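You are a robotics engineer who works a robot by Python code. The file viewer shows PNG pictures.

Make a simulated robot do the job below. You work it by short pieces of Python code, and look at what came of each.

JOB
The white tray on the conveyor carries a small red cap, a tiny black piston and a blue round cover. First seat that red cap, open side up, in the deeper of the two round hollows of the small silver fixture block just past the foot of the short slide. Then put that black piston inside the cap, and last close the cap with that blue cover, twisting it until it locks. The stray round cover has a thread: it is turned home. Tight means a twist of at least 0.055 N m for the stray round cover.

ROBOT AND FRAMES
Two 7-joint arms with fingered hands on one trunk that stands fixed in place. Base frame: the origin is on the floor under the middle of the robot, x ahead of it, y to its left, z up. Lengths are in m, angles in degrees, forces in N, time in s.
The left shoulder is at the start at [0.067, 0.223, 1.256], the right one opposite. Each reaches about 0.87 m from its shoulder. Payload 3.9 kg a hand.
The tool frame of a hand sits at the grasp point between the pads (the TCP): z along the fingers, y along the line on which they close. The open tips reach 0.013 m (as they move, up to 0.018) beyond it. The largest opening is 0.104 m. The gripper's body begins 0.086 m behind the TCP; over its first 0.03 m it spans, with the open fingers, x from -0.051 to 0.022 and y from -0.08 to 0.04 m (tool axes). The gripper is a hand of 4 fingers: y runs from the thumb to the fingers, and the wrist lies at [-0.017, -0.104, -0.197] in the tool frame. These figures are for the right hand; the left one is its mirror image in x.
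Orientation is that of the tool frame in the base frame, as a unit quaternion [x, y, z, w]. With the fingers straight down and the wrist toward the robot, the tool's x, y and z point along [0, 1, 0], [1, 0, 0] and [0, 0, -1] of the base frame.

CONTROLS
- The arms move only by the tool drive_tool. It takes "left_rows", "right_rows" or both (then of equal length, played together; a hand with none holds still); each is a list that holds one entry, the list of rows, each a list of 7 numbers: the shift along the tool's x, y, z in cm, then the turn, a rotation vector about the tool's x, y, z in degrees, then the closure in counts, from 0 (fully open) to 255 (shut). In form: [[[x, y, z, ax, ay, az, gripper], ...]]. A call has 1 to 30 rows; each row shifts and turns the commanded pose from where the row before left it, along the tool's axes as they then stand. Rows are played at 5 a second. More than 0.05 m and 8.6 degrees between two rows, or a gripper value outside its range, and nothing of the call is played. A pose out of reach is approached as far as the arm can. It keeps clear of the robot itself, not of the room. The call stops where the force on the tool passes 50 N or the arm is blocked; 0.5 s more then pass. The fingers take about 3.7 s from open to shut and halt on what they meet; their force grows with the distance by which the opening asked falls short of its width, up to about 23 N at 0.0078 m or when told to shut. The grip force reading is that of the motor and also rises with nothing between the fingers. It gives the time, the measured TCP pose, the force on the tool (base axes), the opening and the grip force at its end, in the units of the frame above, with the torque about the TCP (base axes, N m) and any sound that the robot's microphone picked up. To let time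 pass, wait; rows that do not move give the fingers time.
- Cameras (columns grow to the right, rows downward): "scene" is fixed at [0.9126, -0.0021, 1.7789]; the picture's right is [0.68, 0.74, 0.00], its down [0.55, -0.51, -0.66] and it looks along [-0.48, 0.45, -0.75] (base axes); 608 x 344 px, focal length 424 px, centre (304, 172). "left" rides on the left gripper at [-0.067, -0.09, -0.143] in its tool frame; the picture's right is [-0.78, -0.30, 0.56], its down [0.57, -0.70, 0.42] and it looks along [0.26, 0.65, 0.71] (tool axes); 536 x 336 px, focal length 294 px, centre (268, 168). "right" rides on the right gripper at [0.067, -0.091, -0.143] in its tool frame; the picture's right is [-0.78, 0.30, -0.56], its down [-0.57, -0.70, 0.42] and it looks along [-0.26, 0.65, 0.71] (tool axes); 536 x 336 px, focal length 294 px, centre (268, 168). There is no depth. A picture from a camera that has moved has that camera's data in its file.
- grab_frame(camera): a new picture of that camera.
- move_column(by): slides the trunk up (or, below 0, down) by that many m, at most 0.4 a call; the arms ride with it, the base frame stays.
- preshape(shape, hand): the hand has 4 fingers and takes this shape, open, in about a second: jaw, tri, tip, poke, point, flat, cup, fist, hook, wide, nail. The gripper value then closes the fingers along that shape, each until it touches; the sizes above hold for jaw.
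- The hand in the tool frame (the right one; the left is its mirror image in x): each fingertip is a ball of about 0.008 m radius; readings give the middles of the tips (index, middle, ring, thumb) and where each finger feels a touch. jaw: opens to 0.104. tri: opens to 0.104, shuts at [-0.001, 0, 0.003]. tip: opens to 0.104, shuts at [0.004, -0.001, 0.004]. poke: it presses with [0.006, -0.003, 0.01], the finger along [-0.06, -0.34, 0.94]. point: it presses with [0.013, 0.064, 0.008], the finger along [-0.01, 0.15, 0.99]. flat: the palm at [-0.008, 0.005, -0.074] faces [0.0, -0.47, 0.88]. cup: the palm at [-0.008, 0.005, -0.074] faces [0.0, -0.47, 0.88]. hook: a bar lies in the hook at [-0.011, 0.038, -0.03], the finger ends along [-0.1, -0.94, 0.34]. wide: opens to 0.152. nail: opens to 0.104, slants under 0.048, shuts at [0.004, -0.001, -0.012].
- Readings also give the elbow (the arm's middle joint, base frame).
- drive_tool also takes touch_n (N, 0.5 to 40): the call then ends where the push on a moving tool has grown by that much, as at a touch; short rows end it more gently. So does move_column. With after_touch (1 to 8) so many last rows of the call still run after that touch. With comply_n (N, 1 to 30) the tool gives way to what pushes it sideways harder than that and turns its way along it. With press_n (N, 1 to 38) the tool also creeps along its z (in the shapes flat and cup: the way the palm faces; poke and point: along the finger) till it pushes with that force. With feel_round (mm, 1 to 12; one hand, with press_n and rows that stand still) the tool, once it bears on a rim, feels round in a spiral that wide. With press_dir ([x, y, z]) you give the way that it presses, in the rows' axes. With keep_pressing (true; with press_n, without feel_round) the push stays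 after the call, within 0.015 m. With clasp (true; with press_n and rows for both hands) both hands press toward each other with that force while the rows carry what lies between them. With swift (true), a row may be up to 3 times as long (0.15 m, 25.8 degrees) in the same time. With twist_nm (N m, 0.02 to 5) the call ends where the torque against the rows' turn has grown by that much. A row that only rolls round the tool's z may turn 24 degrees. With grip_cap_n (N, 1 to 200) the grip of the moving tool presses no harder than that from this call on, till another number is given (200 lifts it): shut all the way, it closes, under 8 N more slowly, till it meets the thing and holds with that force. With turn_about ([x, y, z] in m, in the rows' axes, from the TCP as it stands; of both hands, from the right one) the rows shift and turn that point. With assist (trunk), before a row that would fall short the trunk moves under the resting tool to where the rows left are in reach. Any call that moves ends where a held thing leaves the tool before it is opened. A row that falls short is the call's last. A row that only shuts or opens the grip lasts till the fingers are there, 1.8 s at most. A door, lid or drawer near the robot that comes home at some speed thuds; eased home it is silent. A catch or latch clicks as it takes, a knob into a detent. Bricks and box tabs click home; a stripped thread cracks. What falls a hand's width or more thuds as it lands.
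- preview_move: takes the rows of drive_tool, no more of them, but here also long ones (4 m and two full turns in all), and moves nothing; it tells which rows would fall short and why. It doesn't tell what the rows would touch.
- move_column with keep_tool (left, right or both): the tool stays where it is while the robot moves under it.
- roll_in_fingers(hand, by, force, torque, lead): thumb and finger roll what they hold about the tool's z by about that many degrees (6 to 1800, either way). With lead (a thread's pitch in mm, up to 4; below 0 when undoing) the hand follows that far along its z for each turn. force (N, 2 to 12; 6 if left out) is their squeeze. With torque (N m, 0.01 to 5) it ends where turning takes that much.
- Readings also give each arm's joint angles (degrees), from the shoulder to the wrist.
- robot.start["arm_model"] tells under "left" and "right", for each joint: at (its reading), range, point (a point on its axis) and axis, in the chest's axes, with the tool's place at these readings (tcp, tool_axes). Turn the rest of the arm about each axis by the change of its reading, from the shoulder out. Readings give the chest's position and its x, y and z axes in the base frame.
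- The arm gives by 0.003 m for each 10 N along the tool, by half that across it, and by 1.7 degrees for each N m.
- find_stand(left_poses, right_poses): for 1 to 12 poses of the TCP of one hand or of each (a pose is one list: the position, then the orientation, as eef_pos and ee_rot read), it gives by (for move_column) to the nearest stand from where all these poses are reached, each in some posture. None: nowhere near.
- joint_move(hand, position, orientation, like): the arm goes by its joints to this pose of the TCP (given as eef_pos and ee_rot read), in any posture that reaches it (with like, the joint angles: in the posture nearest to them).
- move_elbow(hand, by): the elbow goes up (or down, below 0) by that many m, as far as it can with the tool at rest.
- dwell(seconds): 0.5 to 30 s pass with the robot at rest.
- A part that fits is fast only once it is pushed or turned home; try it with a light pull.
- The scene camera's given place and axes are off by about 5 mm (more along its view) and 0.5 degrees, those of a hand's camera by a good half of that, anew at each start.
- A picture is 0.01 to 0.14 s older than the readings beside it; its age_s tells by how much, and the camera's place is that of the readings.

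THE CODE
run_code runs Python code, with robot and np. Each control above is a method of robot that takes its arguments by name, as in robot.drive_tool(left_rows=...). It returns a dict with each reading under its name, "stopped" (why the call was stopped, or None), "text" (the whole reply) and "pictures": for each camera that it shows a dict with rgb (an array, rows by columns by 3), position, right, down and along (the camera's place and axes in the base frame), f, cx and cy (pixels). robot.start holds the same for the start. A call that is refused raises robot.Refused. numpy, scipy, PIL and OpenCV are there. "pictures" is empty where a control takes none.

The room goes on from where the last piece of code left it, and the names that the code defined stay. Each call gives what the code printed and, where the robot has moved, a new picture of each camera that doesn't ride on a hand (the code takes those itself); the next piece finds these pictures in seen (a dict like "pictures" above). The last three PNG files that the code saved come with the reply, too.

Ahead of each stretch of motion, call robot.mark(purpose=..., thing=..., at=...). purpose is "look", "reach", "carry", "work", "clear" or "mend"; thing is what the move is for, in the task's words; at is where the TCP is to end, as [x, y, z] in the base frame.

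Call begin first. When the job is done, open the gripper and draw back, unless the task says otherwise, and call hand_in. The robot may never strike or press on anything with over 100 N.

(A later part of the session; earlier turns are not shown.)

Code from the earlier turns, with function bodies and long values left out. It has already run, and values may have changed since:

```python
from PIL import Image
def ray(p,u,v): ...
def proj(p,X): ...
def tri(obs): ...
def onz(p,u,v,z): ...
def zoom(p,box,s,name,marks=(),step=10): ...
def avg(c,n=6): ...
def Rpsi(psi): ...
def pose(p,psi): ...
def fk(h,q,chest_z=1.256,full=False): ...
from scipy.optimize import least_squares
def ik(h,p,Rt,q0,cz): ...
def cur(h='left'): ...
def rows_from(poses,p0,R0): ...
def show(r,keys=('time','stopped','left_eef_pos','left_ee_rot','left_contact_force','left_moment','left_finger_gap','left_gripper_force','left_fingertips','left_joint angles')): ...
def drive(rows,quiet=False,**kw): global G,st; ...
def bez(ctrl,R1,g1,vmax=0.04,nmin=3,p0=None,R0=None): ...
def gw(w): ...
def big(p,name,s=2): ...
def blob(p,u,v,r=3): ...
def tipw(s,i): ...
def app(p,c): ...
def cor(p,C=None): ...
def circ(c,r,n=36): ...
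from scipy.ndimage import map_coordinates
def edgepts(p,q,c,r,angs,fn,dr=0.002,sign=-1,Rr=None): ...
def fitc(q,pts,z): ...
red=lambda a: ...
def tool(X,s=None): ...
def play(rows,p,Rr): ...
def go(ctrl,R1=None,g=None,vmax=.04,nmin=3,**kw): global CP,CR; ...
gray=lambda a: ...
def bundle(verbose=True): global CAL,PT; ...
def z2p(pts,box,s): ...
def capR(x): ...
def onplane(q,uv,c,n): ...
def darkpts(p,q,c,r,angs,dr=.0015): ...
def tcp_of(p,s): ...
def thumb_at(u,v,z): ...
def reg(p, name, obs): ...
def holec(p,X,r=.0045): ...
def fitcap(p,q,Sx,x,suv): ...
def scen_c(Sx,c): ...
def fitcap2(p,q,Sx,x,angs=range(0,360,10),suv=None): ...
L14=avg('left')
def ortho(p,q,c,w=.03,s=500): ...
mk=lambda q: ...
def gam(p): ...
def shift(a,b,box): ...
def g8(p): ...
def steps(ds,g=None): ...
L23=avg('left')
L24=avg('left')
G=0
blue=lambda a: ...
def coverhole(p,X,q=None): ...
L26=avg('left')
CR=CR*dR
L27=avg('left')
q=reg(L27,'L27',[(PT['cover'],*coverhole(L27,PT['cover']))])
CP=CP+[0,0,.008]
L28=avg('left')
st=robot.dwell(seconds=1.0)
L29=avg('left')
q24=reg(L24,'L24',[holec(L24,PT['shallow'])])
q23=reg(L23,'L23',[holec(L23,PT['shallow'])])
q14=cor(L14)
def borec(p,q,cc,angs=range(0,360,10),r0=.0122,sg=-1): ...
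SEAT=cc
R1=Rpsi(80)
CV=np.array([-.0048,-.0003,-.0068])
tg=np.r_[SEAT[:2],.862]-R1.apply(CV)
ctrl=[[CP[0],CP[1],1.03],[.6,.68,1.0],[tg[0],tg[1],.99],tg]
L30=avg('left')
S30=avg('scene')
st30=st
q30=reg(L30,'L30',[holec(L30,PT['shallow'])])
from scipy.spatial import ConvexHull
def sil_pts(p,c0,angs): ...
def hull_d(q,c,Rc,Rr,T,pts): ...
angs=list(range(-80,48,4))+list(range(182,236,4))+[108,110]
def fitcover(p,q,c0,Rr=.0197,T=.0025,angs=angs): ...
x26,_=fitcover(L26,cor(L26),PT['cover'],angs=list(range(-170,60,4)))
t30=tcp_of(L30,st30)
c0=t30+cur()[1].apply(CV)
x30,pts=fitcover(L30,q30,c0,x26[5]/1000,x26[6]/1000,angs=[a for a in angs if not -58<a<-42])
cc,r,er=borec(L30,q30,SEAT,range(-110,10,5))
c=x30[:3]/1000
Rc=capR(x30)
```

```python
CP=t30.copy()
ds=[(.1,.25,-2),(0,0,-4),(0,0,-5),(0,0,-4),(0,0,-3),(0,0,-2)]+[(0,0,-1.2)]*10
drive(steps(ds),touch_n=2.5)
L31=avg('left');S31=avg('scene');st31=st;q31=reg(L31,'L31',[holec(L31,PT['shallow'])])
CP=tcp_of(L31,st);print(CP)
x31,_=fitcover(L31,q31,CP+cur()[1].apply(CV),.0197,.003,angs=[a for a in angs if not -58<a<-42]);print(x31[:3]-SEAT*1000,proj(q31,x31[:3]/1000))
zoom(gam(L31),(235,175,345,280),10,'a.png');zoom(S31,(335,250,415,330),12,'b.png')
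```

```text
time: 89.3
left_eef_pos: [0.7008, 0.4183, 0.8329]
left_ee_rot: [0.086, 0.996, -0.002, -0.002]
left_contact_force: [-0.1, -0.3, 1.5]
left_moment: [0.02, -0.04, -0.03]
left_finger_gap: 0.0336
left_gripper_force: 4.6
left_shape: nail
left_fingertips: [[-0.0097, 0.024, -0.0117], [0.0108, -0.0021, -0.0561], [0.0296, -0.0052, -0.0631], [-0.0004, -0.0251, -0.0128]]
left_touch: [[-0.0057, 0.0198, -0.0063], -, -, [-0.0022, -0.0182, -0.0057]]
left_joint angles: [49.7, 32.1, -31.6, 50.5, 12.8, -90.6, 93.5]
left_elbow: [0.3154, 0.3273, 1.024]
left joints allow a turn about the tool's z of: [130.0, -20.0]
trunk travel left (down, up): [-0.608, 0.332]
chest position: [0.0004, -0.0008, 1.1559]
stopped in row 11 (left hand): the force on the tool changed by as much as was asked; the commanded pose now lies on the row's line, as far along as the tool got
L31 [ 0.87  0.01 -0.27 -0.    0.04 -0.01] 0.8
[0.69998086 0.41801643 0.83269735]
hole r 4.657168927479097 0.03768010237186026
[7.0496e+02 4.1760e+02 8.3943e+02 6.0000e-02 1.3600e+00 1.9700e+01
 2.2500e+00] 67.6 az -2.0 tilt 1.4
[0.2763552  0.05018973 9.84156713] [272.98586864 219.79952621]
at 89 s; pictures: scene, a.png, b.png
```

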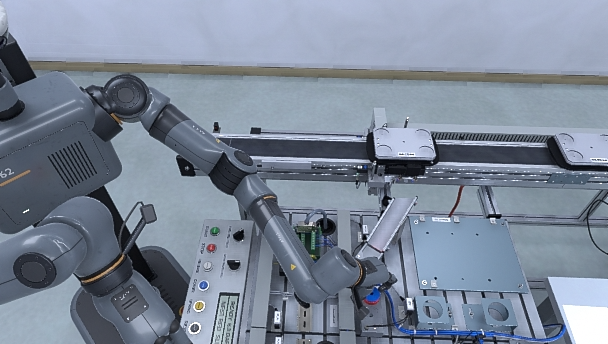

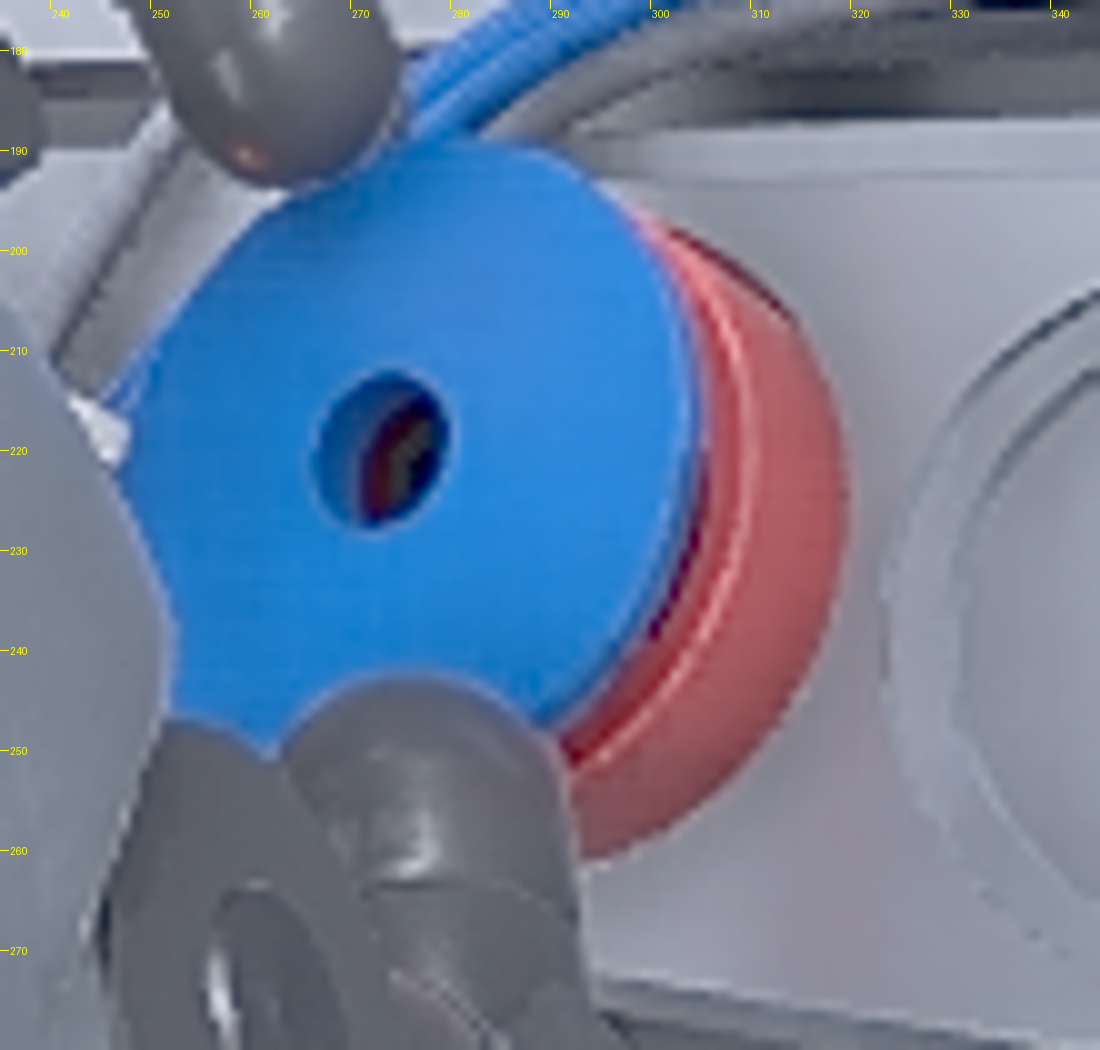

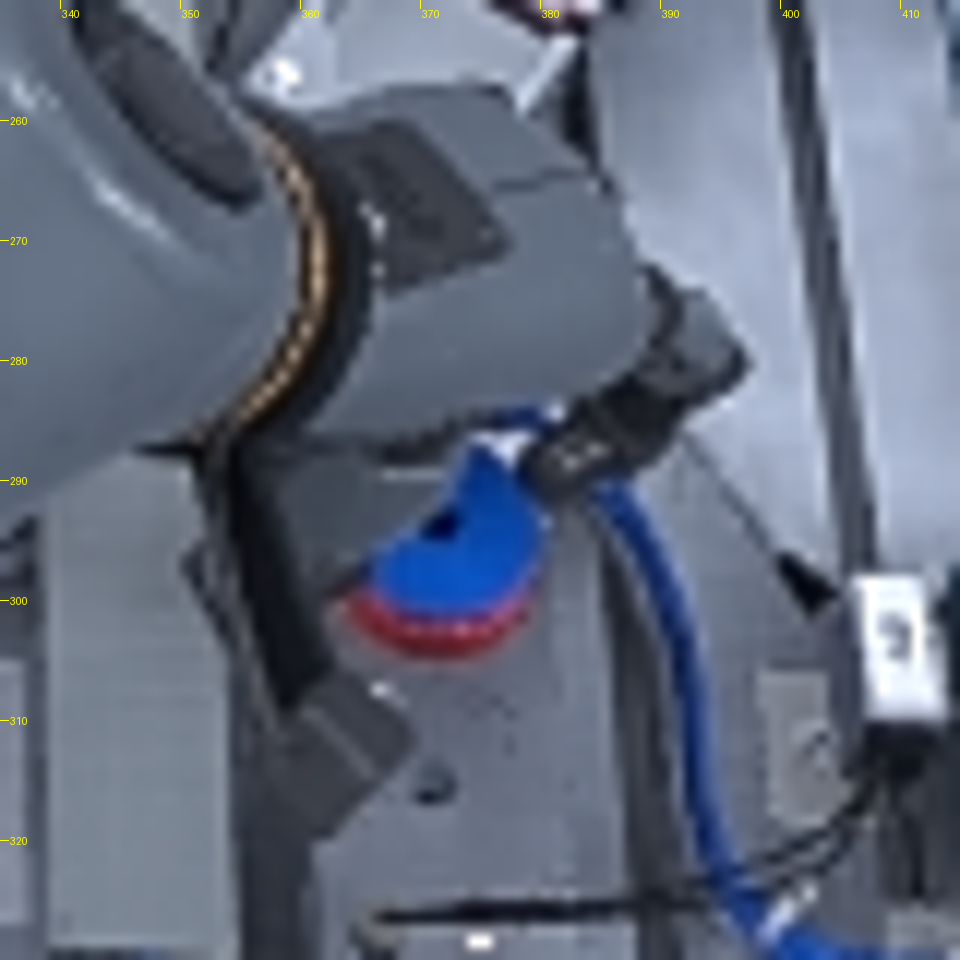

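```python
CV=cur()[1].inv().apply(x31[:3]/1000-CP);print(CV)
robot.mark(purpose='work',thing='blue round cover',at=[.702,.421,.828])
def look(name):
    global Lc,Sc,qc,CP
    Lc=avg('left');Sc=avg('scene');qc=reg(Lc,name,[holec(Lc,PT['shallow'])]);CP=tcp_of(Lc,st)
    Rr=cur()[1];y=Rr.apply([0,1,0]);c=CP+Rr.apply(CV)
    print('psi',np.degrees(np.arctan2(y[1],y[0])).round(1),'tcp',CP.round(4),'cover(hand) rel rim',((c-PT['rim'])*1000).round(1),'hole px',coverhole(Lc,c,qc).round(1))
    zoom(gam(Lc),(235,170,345,280),9,'a.png');zoom(Sc,(335,255,415,330),12,'b.png');FR[name]=(Lc,Sc,st)
FR={}
drive([[0,0,0,0,0,4,G]]*12,press_n=2.5,twist_nm=0.07,turn_about=list(map(float,CV)))
look('L32')
```

```text
[-0.00495207  0.00041787 -0.00675619]
time: 92.2
left_eef_pos: [0.7016, 0.4213, 0.8315]
left_ee_rot: [0.484, 0.875, -0.003, -0.001]
left_contact_force: [0.1, -0.2, 2.4]
left_moment: [-0.01, 0.06, 0.06]
left_finger_gap: 0.034
left_gripper_force: 4.9
left_shape: nail
left_fingertips: [[-0.0097, 0.024, -0.0117], [0.0108, -0.0021, -0.0561], [0.0296, -0.0052, -0.0631], [-0.0004, -0.0237, -0.0141]]
left_touch: [[-0.0056, 0.0197, -0.0046], -, -, [-0.0031, -0.0193, -0.0057]]
left_joint angles: [35.7, 44.9, -27.6, 72.3, 25.7, -67.7, 53.0]
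left_elbow: [0.2572, 0.3967, 1.0027]
left joints allow a turn about the tool's z of: [80.0, -60.0]
trunk travel left (down, up): [-0.608, 0.332]
chest position: [0.0001, -0.0008, 1.1559]
L32 [-0.28 -0.04  0.07  0.   -0.01  0.  ] 0.1
hole r 4.552407295011593 0.07519876194890429
psi 32.1 tcp [0.7014 0.4214 0.832 ] cover(hand) rel rim [-0.8 -1.1 19.8] hole px [272.  218.6]
at 92 s; pictures: scene, a.png, b.png
```

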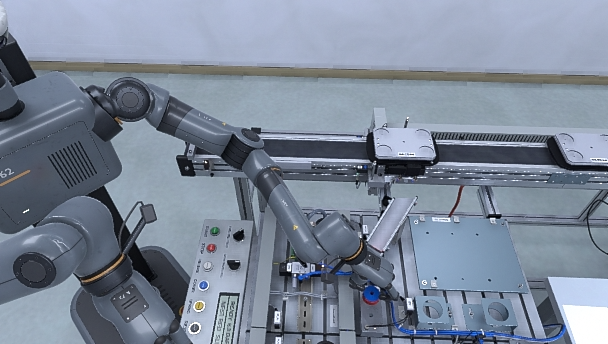

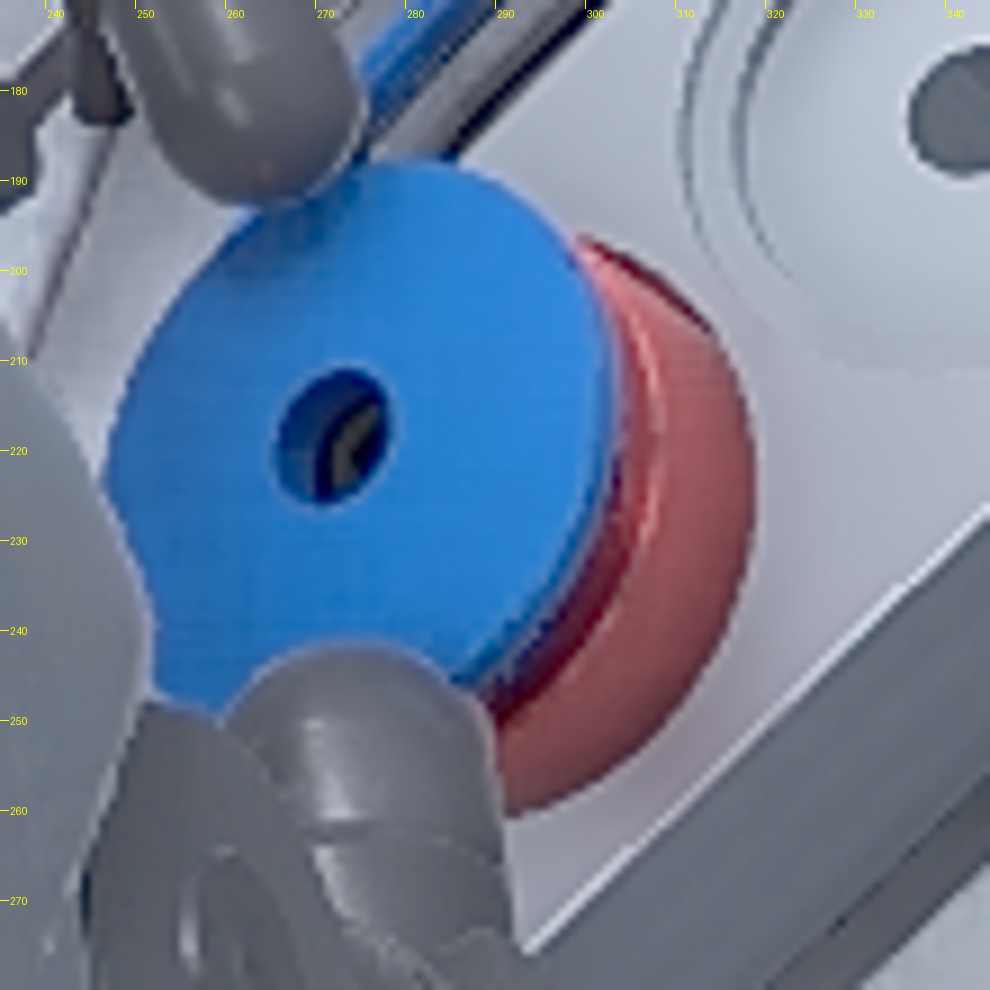

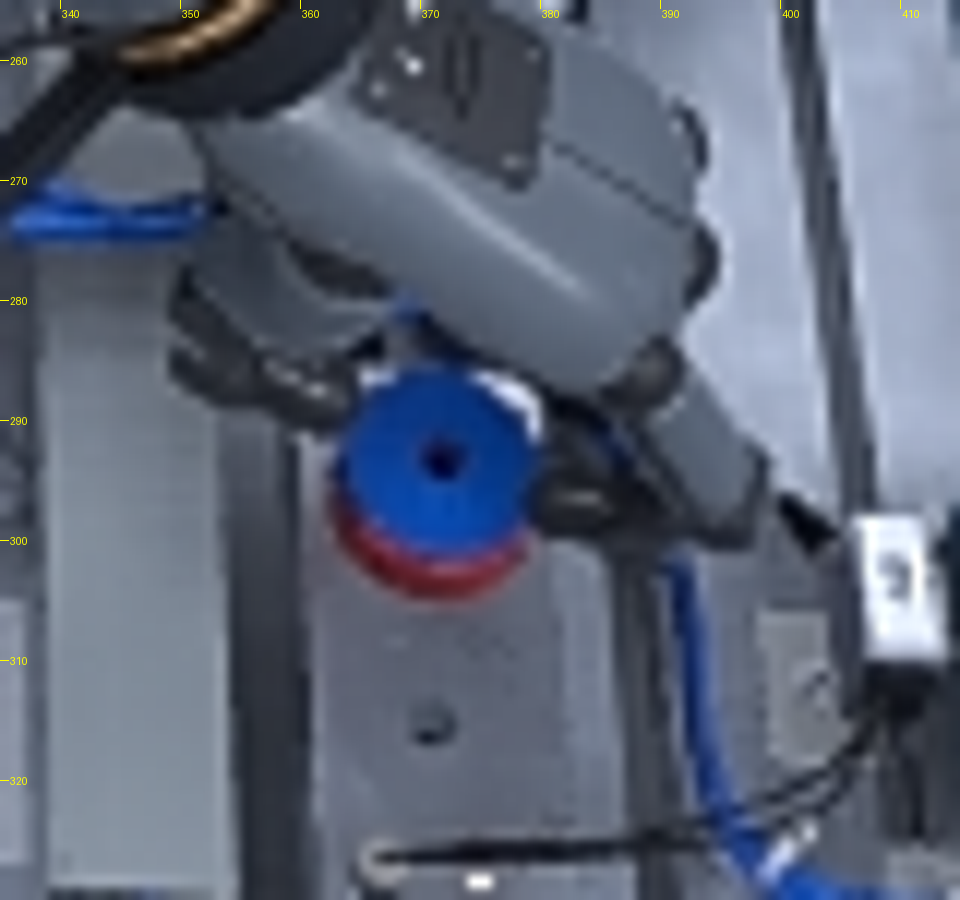

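```python
def g2(p): pp=dict(p);pp['rgb']=np.clip(255*(p['rgb']/200.)**.5,0,255);return pp
a=zoom(g2(L31),(280,190,325,262),14,'a.png');b=zoom(g2(Lc),(280,190,325,262),14,'a.png')
Image.fromarray(np.hstack([np.array(a),np.array(b)])).save('a.png')
for qq in (q31,qc): print([ (t,proj(qq,SEAT+.017*np.array([np.cos(np.radians(t)),np.sin(np.radians(t)),0])).round()) for t in (-97,-73)])
```

```text
[(-97, array([292., 249.])), (-73, array([301., 240.]))]
[(-97, array([306., 227.])), (-73, array([306., 215.]))]
at 92 s; pictures: a.png
```

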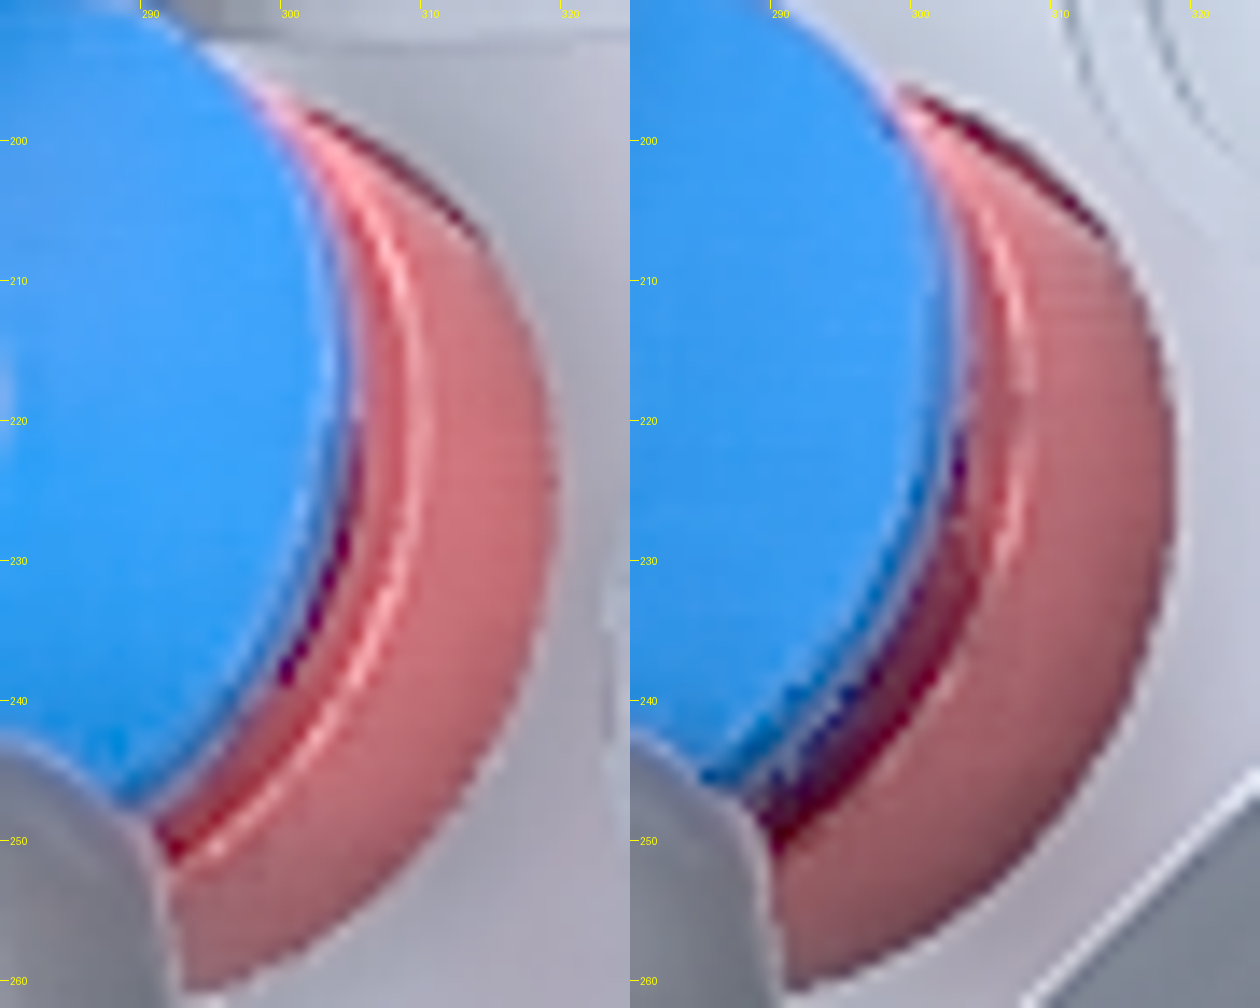

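```python
drive([[0,0,0,0,0,4,G]]*12,press_n=2.5,twist_nm=0.07,turn_about=list(map(float,CV)))
look('L33')
zoom(g2(Lc),(280,190,325,262),14,'c.png')
print([ (t,proj(qc,SEAT+.017*np.array([np.cos(np.radians(t)),np.sin(np.radians(t)),0])).round()) for t in (-169,-145,-121,-97,-73)])
```

```text
time: 94.9
left_eef_pos: [0.7061, 0.422, 0.8287]
left_ee_rot: [0.797, 0.603, -0.003, -0.001]
left_contact_force: [-0.6, 0.0, -0.1]
left_moment: [-0.01, 0.0, 0.02]
left_finger_gap: 0.0335
left_gripper_force: 4.8
left_shape: nail
left_fingertips: [[-0.0096, 0.0236, -0.0121], [0.0108, -0.0021, -0.0561], [0.0296, -0.0052, -0.0631], [-0.0003, -0.0252, -0.0134]]
left_touch: [[-0.004, 0.0186, -0.005], -, -, [-0.0003, -0.0195, -0.0063]]
left_joint angles: [39.6, 49.9, -25.0, 63.4, 65.2, -56.6, -12.6]
left_elbow: [0.2629, 0.4121, 1.0348]
left joints allow a turn about the tool's z of: [20.0, -110.0]
trunk travel left (down, up): [-0.608, 0.332]
chest position: [0.0008, -0.0006, 1.1559]
L33 [-0.74  0.1   0.07 -0.01 -0.04  0.  ] 0.6
hole r 4.604381327363068 0.037206255476768035
psi -15.8 tcp [0.7066 0.4224 0.8292] cover(hand) rel rim [ 0.5 -1.  17.1] hole px [273.5 221. ]
[(-169, array([300., 238.])), (-145, array([305., 226.])), (-121, array([305., 214.])), (-97, array([301., 204.])), (-73, array([294., 198.]))]
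at 95 s; pictures: scene, a.png, b.png, c.png
```

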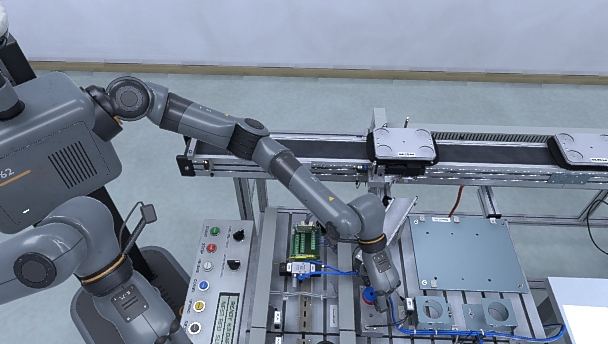

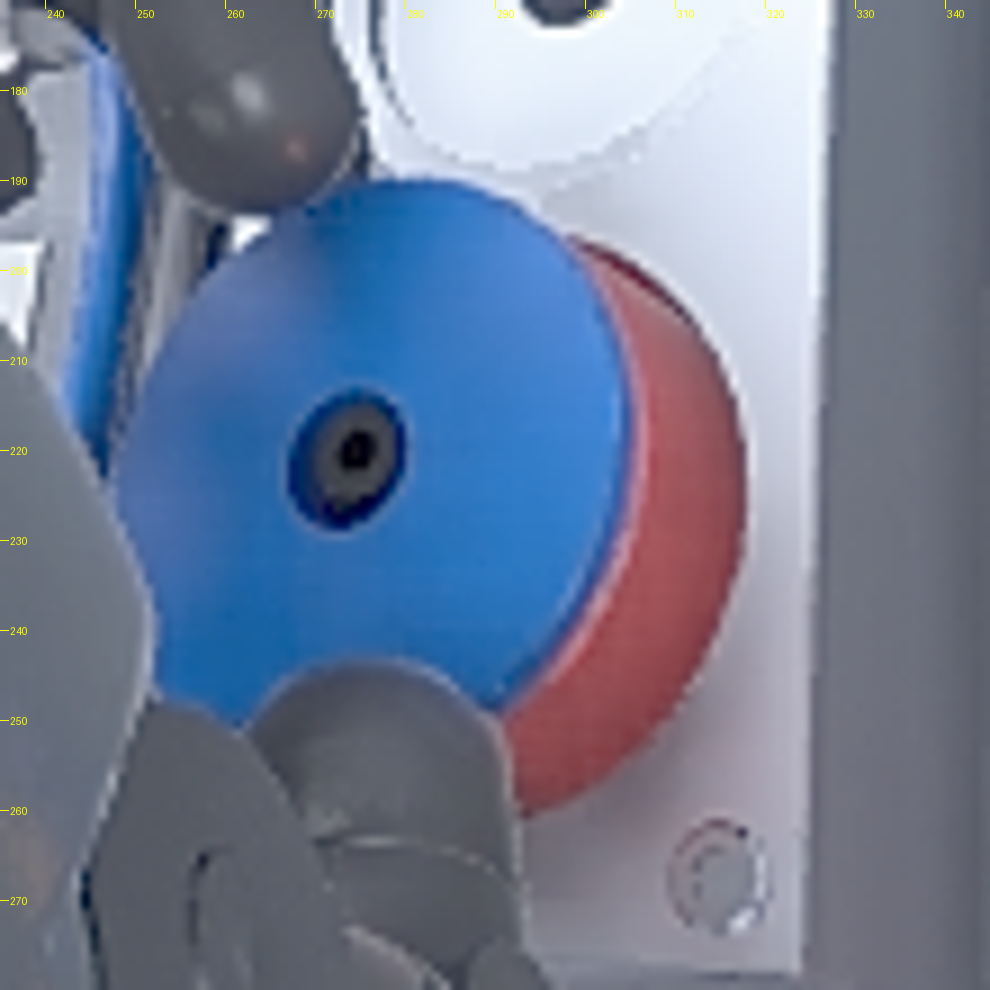

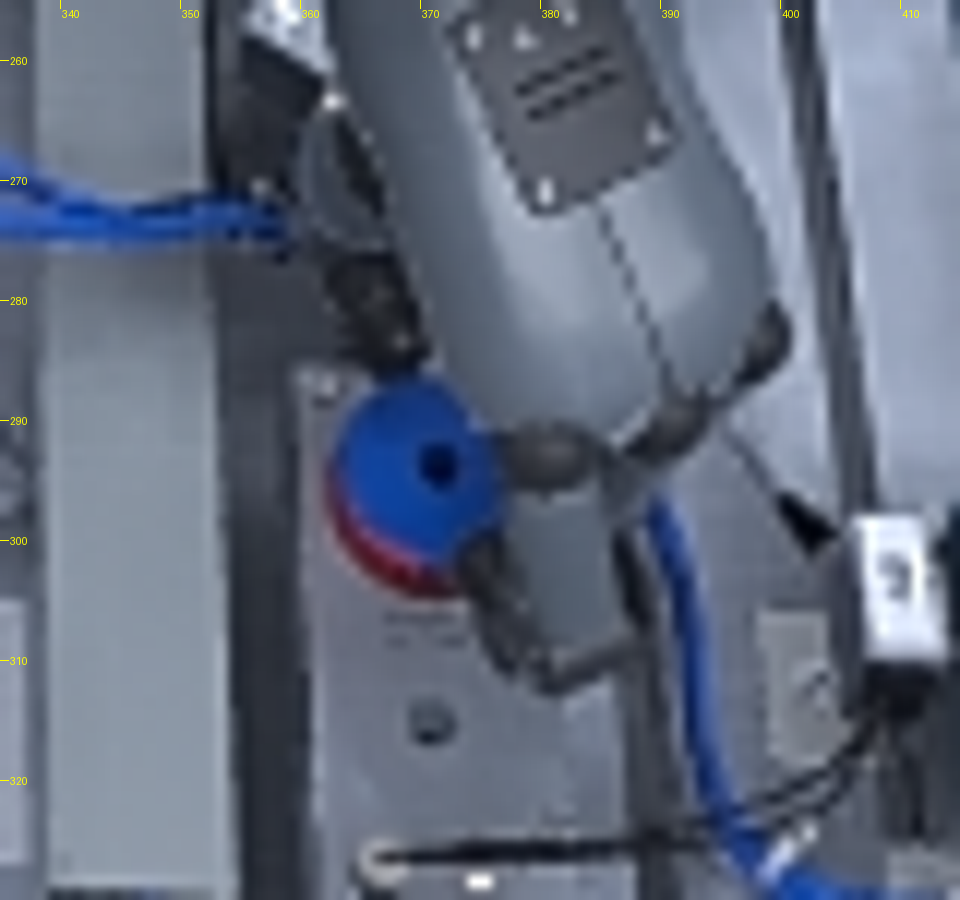

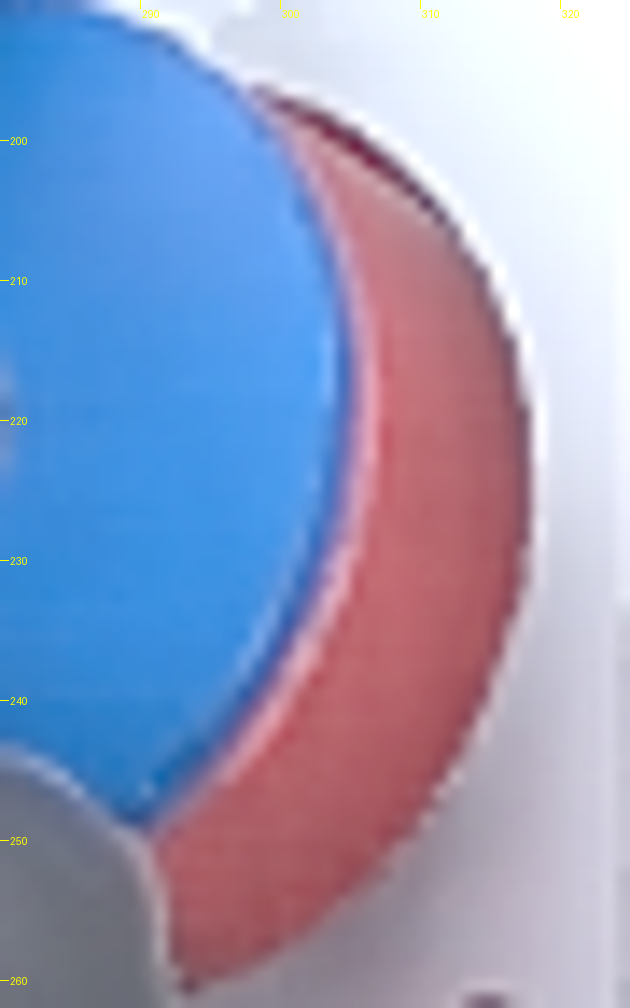

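```python
drive([[0,0,0,0,0,0,G]]*3+[[0,0,0,0,0,3,G]]*6,press_n=3,twist_nm=0.075,turn_about=list(map(float,CV)))
look('L34')
```

```text
time: 97.1
left_eef_pos: [0.7071, 0.4218, 0.8279]
left_ee_rot: [0.882, 0.472, 0.001, 0.002]
left_contact_force: [0.3, -0.6, 4.1]
left_moment: [0.0, 0.0, 0.03]
left_finger_gap: 0.0337
left_gripper_force: 5.3
left_shape: nail
left_fingertips: [[-0.0096, 0.0236, -0.0121], [0.0108, -0.0021, -0.0561], [0.0296, -0.0052, -0.0631], [-0.0008, -0.0249, -0.013]]
left_touch: [[-0.0038, 0.0192, -0.0054], -, -, [0.0026, -0.0193, -0.0057]]
left_joint angles: [47.7, 46.8, -23.6, 48.1, 78.5, -63.2, -42.8]
left_elbow: [0.2933, 0.392, 1.0553]
left joints allow a turn about the tool's z of: [10.0, -120.0]
trunk travel left (down, up): [-0.608, 0.332]
chest position: [-0.0, -0.0011, 1.1559]
L34 [-0.61  1.    0.01 -0.06 -0.04  0.  ] 1.4
hole r 4.645852260072763 0.07099573023226169
psi -33.7 tcp [0.708  0.4218 0.8285] cover(hand) rel rim [ 0.3 -1.1 16.2] hole px [273.5 220.9]
at 97 s; pictures: scene, a.png, b.png
```

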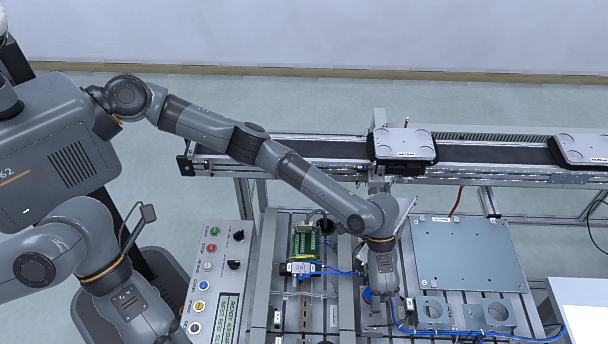

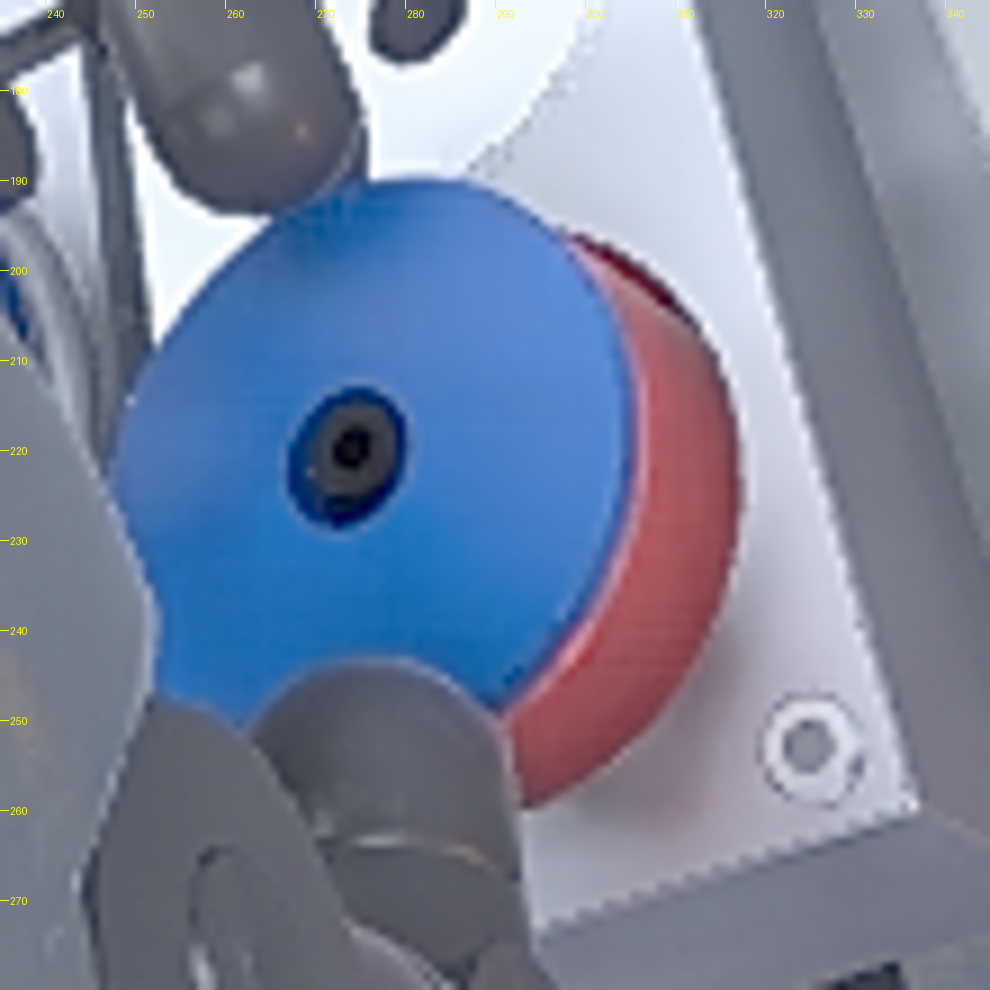

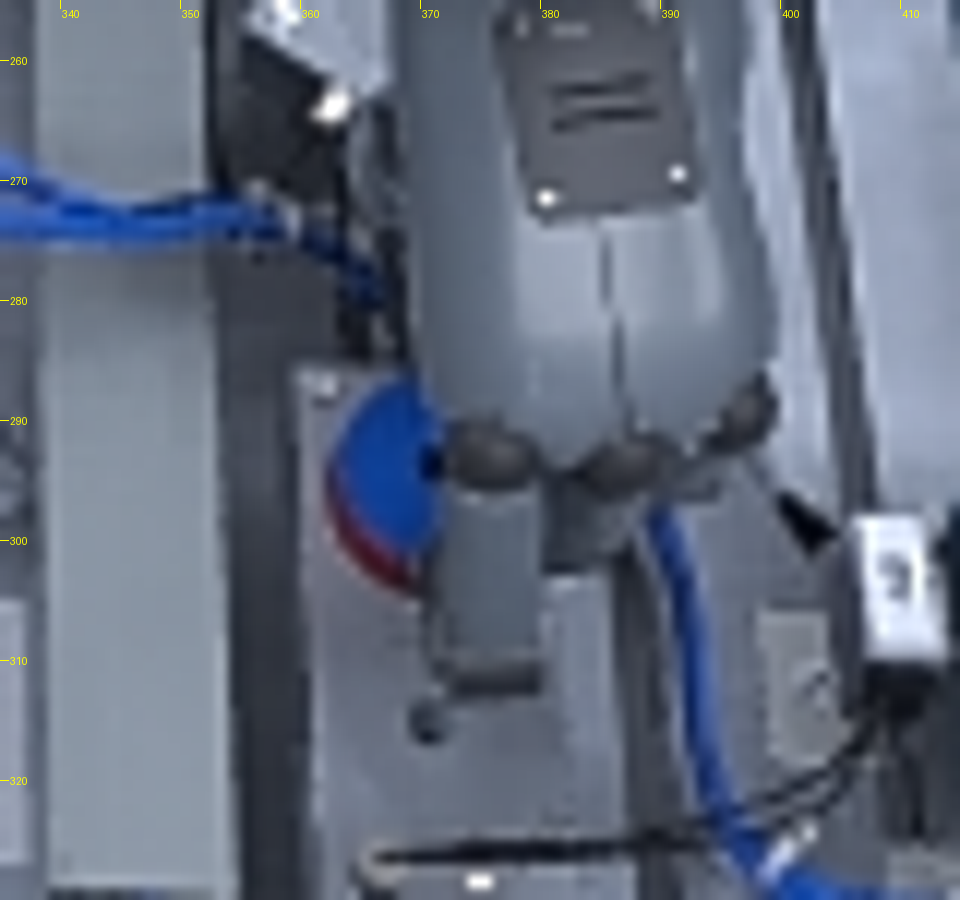

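```python
CR=Rpsi(-34)
C0=PT['rim']+[0,-.0008,0]
R1=Rpsi(80);tg=C0+[0,0,.036]
robot.mark(purpose='work',thing='blue round cover',at=list(map(float,C0+[0,0,.0235])))
drive([[0,0,-.05,0,0,0,gw(.042)],[0,0,-.05,0,0,0,gw(.046)]],quiet=True);CP=CP+[0,0,.001]
print(st['stopped'],st['left_finger_gap'],st.get('left_touch'))
N=14;ps=[]
for i in range(1,N+1):
    t=i/N;tr=max(0,(t-.07)/.93);e=3*tr*tr-2*tr**3;tz=min(1,t*2.2);ez=3*tz*tz-2*tz**3
    ps.append((CP+(tg-CP)*[e,e,ez],Rpsi(-34+114*e),G+(gw(.07)-G)*max(0,(t-.4)/.6)))
rows=rows_from(ps,CP,CR)
try: drive(rows,quiet=True)
except robot.Refused as ex:
    print(ex);N=22;ps=[]
    for i in range(1,N+1):
        t=i/N;tr=max(0,(t-.04)/.96);e=3*tr*tr-2*tr**3;tz=min(1,t*3);ez=3*tz*tz-2*tz**3
        ps.append((CP+(tg-CP)*[e,e,ez],Rpsi(-34+114*e),G+(gw(.07)-G)*max(0,(t-.4)/.6)))
    drive(rows_from(ps,CP,CR),quiet=True)
print(st['stopped']);CR=R1
st=robot.preshape(shape='tri',hand='left');G=0;show(st)
L35=avg('left');S35=avg('scene');st35=st;q35=reg(L35,'L35',[holec(L35,PT['shallow'])]);CP=tcp_of(L35,st);print(CP)
zoom(g2(L35),(240,180,350,285),10,'a.png');zoom(S35,(335,255,415,330),12,'b.png')
```

```text
None 0.0463 None
row 5 steps farther than a row can; nothing moved
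None
time: 104.1
left_eef_pos: [0.7064, 0.4178, 0.853]
left_ee_rot: [0.088, 0.996, -0.003, -0.001]
left_contact_force: [-0.1, 0.1, 0.1]
left_moment: [0.01, -0.04, 0.0]
left_finger_gap: 0.1004
left_gripper_force: 0.1
left_shape: tri
left_fingertips: [[-0.0116, 0.0558, 0.0032], [0.0105, 0.0547, 0.0053], [0.0304, -0.0075, -0.054], [0.0001, -0.0605, 0.0014]]
left_joint angles: [51.3, 32.4, -30.5, 50.8, 12.8, -92.3, 92.1]
left_elbow: [0.323, 0.328, 1.0295]
trunk travel left (down, up): [-0.608, 0.332]
chest position: [0.0004, 0.0004, 1.1536]
L35 [ 0.32  0.32 -0.2  -0.02  0.02  0.  ] 0.2
[0.7054214  0.41880719 0.85261208]
at 104 s; pictures: scene, a.png, b.png
```

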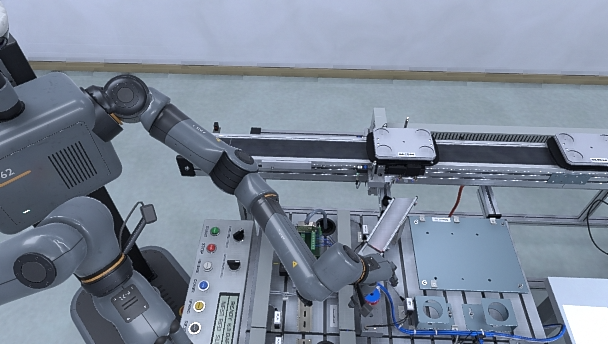

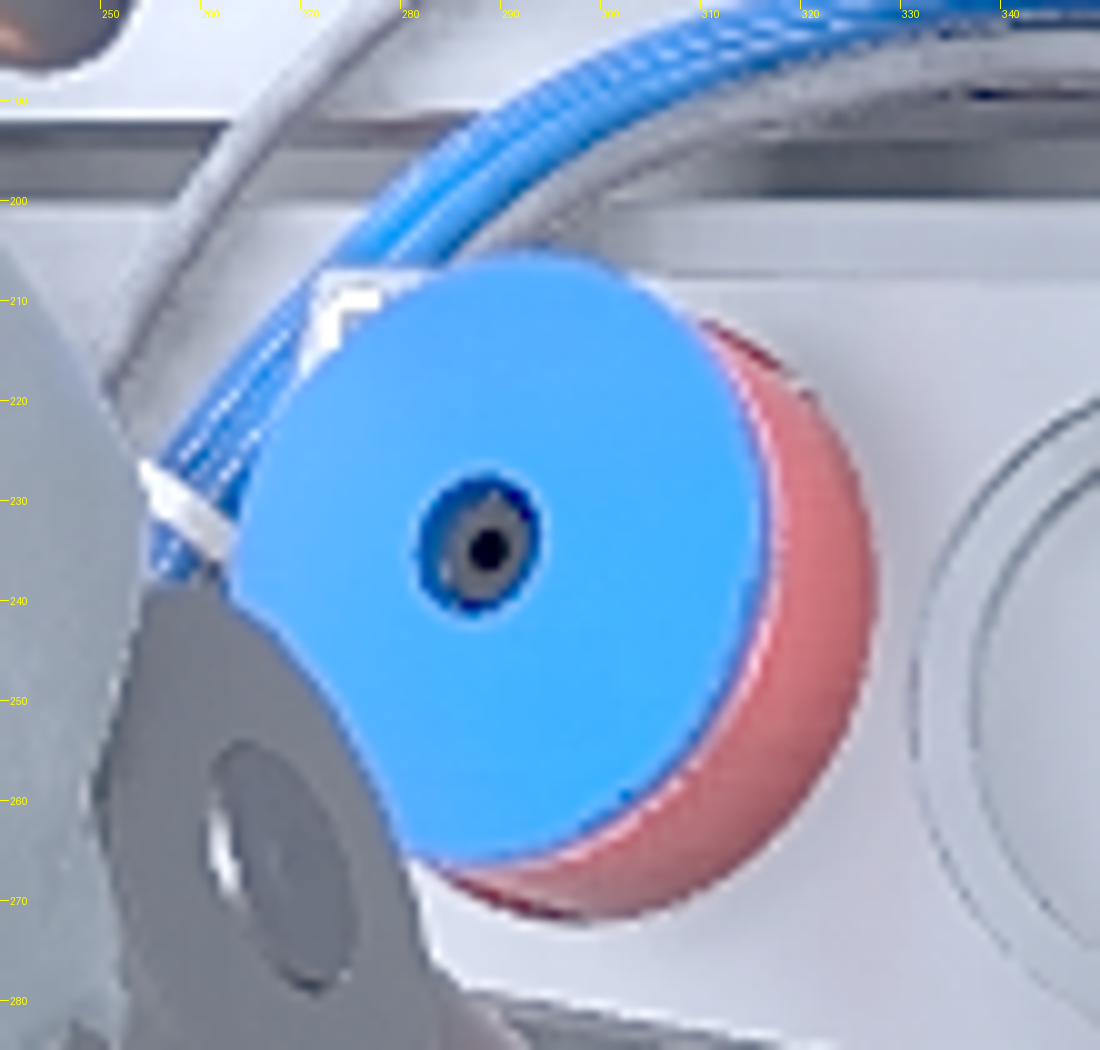

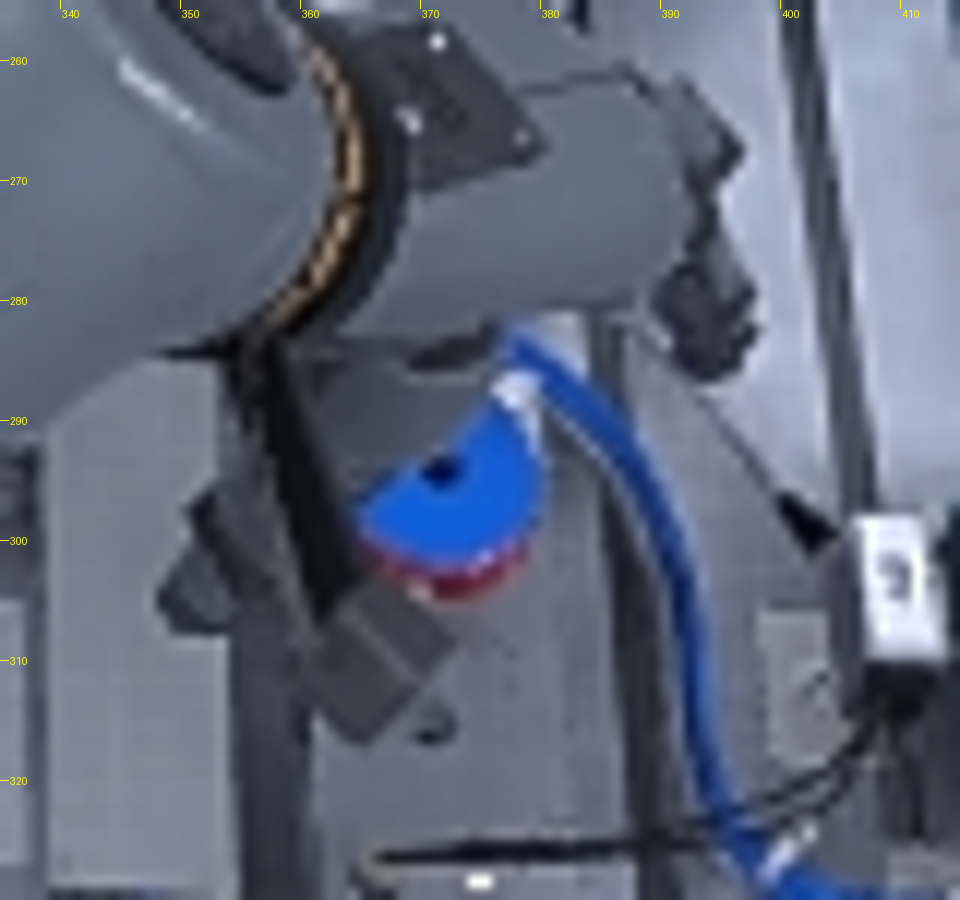

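```python
h=coverhole(L35,PT['rim']+[0,0,.0155],q35)
print(tri([(q35,*h),(cor(S35),335+440/12,255+471/12)])[0]-PT['rim'],tri([(q35,*h),(cor(FR['L34'][0]),273.5,220.9)])[0]-PT['rim'])
C1=onz(q35,*h,PT['rim'][2]+.0153);print(C1-PT['rim'])
CT=np.array([.0003,.0003,0])
tg=C1+[0,0,.0075]-CR.apply(CT)
robot.mark(purpose='work',thing='blue round cover',at=list(map(float,tg)))
rows=bez([tg],CR,gw(.048),.004,10,CP,CR)+[[0,0,0,0,0,0,gw(.044)],[0,0,0,0,0,0,gw(.022)]]
drive(rows,grip_cap_n=6)
CV=np.array([.0003,.0003,.0075]);look('L36')
```

```text
hole r 4.630494902150988 0.06516632655118926
[ 0.00067119 -0.00148789  0.01831818] [-2.52784035e-04  6.79073829e-05  1.55942896e-02]
[-0.00032627  0.00030049  0.0153    ]
time: 107.9
left_eef_pos: [0.7044, 0.4176, 0.8426]
left_ee_rot: [0.087, 0.996, -0.003, -0.001]
left_contact_force: [-0.3, 0.2, 2.7]
left_mean force: [0.18, -0.07, 0.55]
left_moment: [-0.02, 0.0, -0.02]
left_finger_gap: 0.033
left_gripper_force: 4.8
left_shape: tri
left_fingertips: [[-0.0092, 0.0247, 0.0041], [0.011, 0.0227, 0.0032], [0.0301, -0.0071, -0.0583], [-0.0004, -0.0217, 0.002]]
left_touch: [[-0.0057, 0.0204, 0.008], [0.0096, 0.0193, 0.0082], -, [-0.0007, -0.0182, 0.0087]]
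left_joint angles: [50.9, 31.9, -30.8, 49.7, 12.5, -91.0, 92.6]
left_elbow: [0.3216, 0.3257, 1.0271]
left joints allow a turn about the tool's z of: [120.0, -10.0]
trunk travel left (down, up): [-0.608, 0.332]
chest position: [0.0001, 0.0002, 1.1537]
L36 [-0.78 -0.5   0.38  0.03 -0.04  0.  ] 0.9
hole r 4.611465217201404 0.04420278831636004
psi 80.0 tcp [0.7047 0.4181 0.8431] cover(hand) rel rim [-0.7 -0.2 16.6] hole px [279.9 229.2]
at 108 s; pictures: scene, a.png, b.png
```

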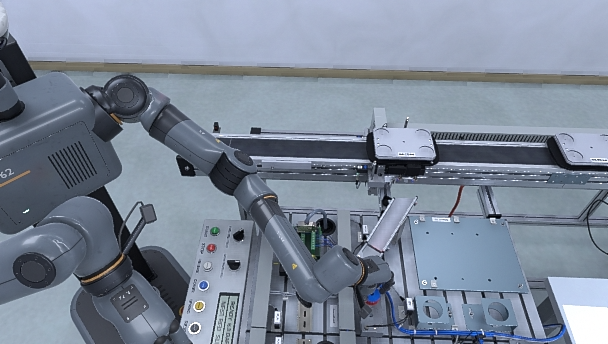

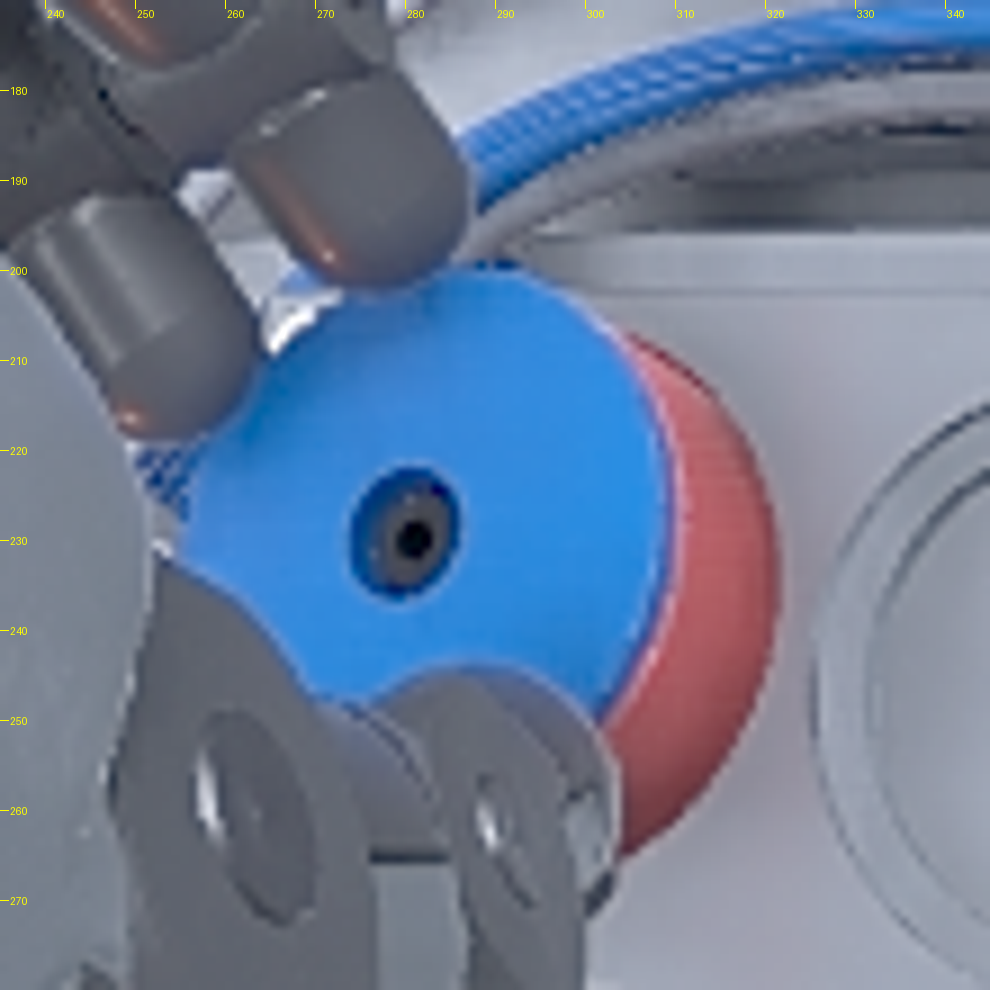

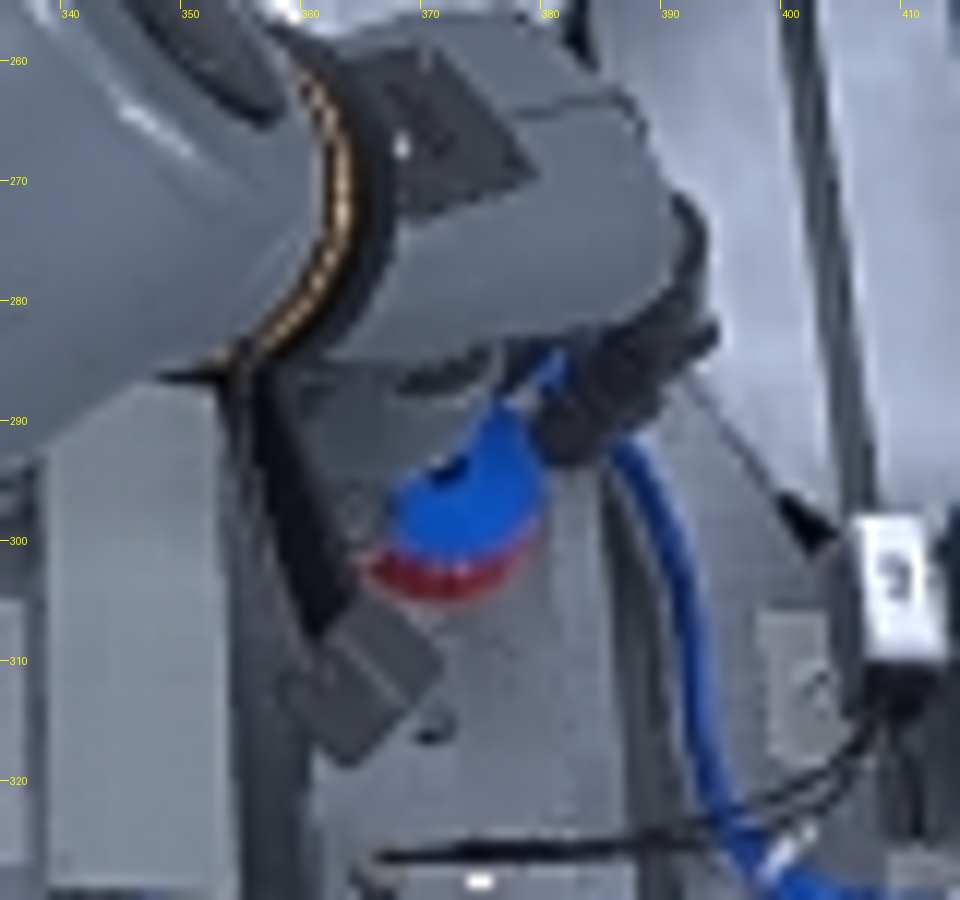

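```python
CV=cur()[1].inv().apply(onz(qc,279.9,229.2,PT['rim'][2]+.0155)-CP);print(CV)
drive([[0,0,0,0,0,0,G]]*2+[[0,0,0,0,0,4,G]]*26,press_n=7,twist_nm=0.085,turn_about=list(map(float,CV)))
look('L37')
```

```text
[5.33404694e-06 1.55300812e-03 8.58082362e-03]
time: 113.9
left_eef_pos: [0.7042, 0.4189, 0.8441]
left_ee_rot: [0.837, 0.547, 0.0, 0.0]
left_contact_force: [-0.3, 0.2, 8.5]
left_moment: [-0.06, 0.0, 0.05]
left_finger_gap: 0.0272
left_gripper_force: 5.9
left_shape: tri
left_fingertips: [[-0.0093, 0.0197, 0.0028], [0.0113, 0.0227, 0.0029], [0.0309, -0.0047, -0.0636], [-0.0006, -0.0182, 0.0018]]
left_touch: [[-0.0075, 0.0185, 0.0102], [0.0066, 0.0182, 0.0123], -, [0.0001, -0.018, 0.0094]]
left_joint angles: [41.5, 50.0, -22.7, 61.5, 70.7, -60.6, -23.8]
left_elbow: [0.2658, 0.4118, 1.0433]
left joints allow a turn about the tool's z of: [20.0, -120.0]
trunk travel left (down, up): [-0.608, 0.332]
chest position: [-0.0003, -0.0002, 1.1533]
L37 [-1.21  0.58  0.09 -0.03 -0.07  0.01] 1.9
hole r 4.597123184757296 0.039674326991216535
psi -23.7 tcp [0.704  0.4195 0.8443] cover(hand) rel rim [ 0.2  0.3 16.8] hole px [283.1 229.7]
at 114 s; pictures: scene, a.png, b.png
```

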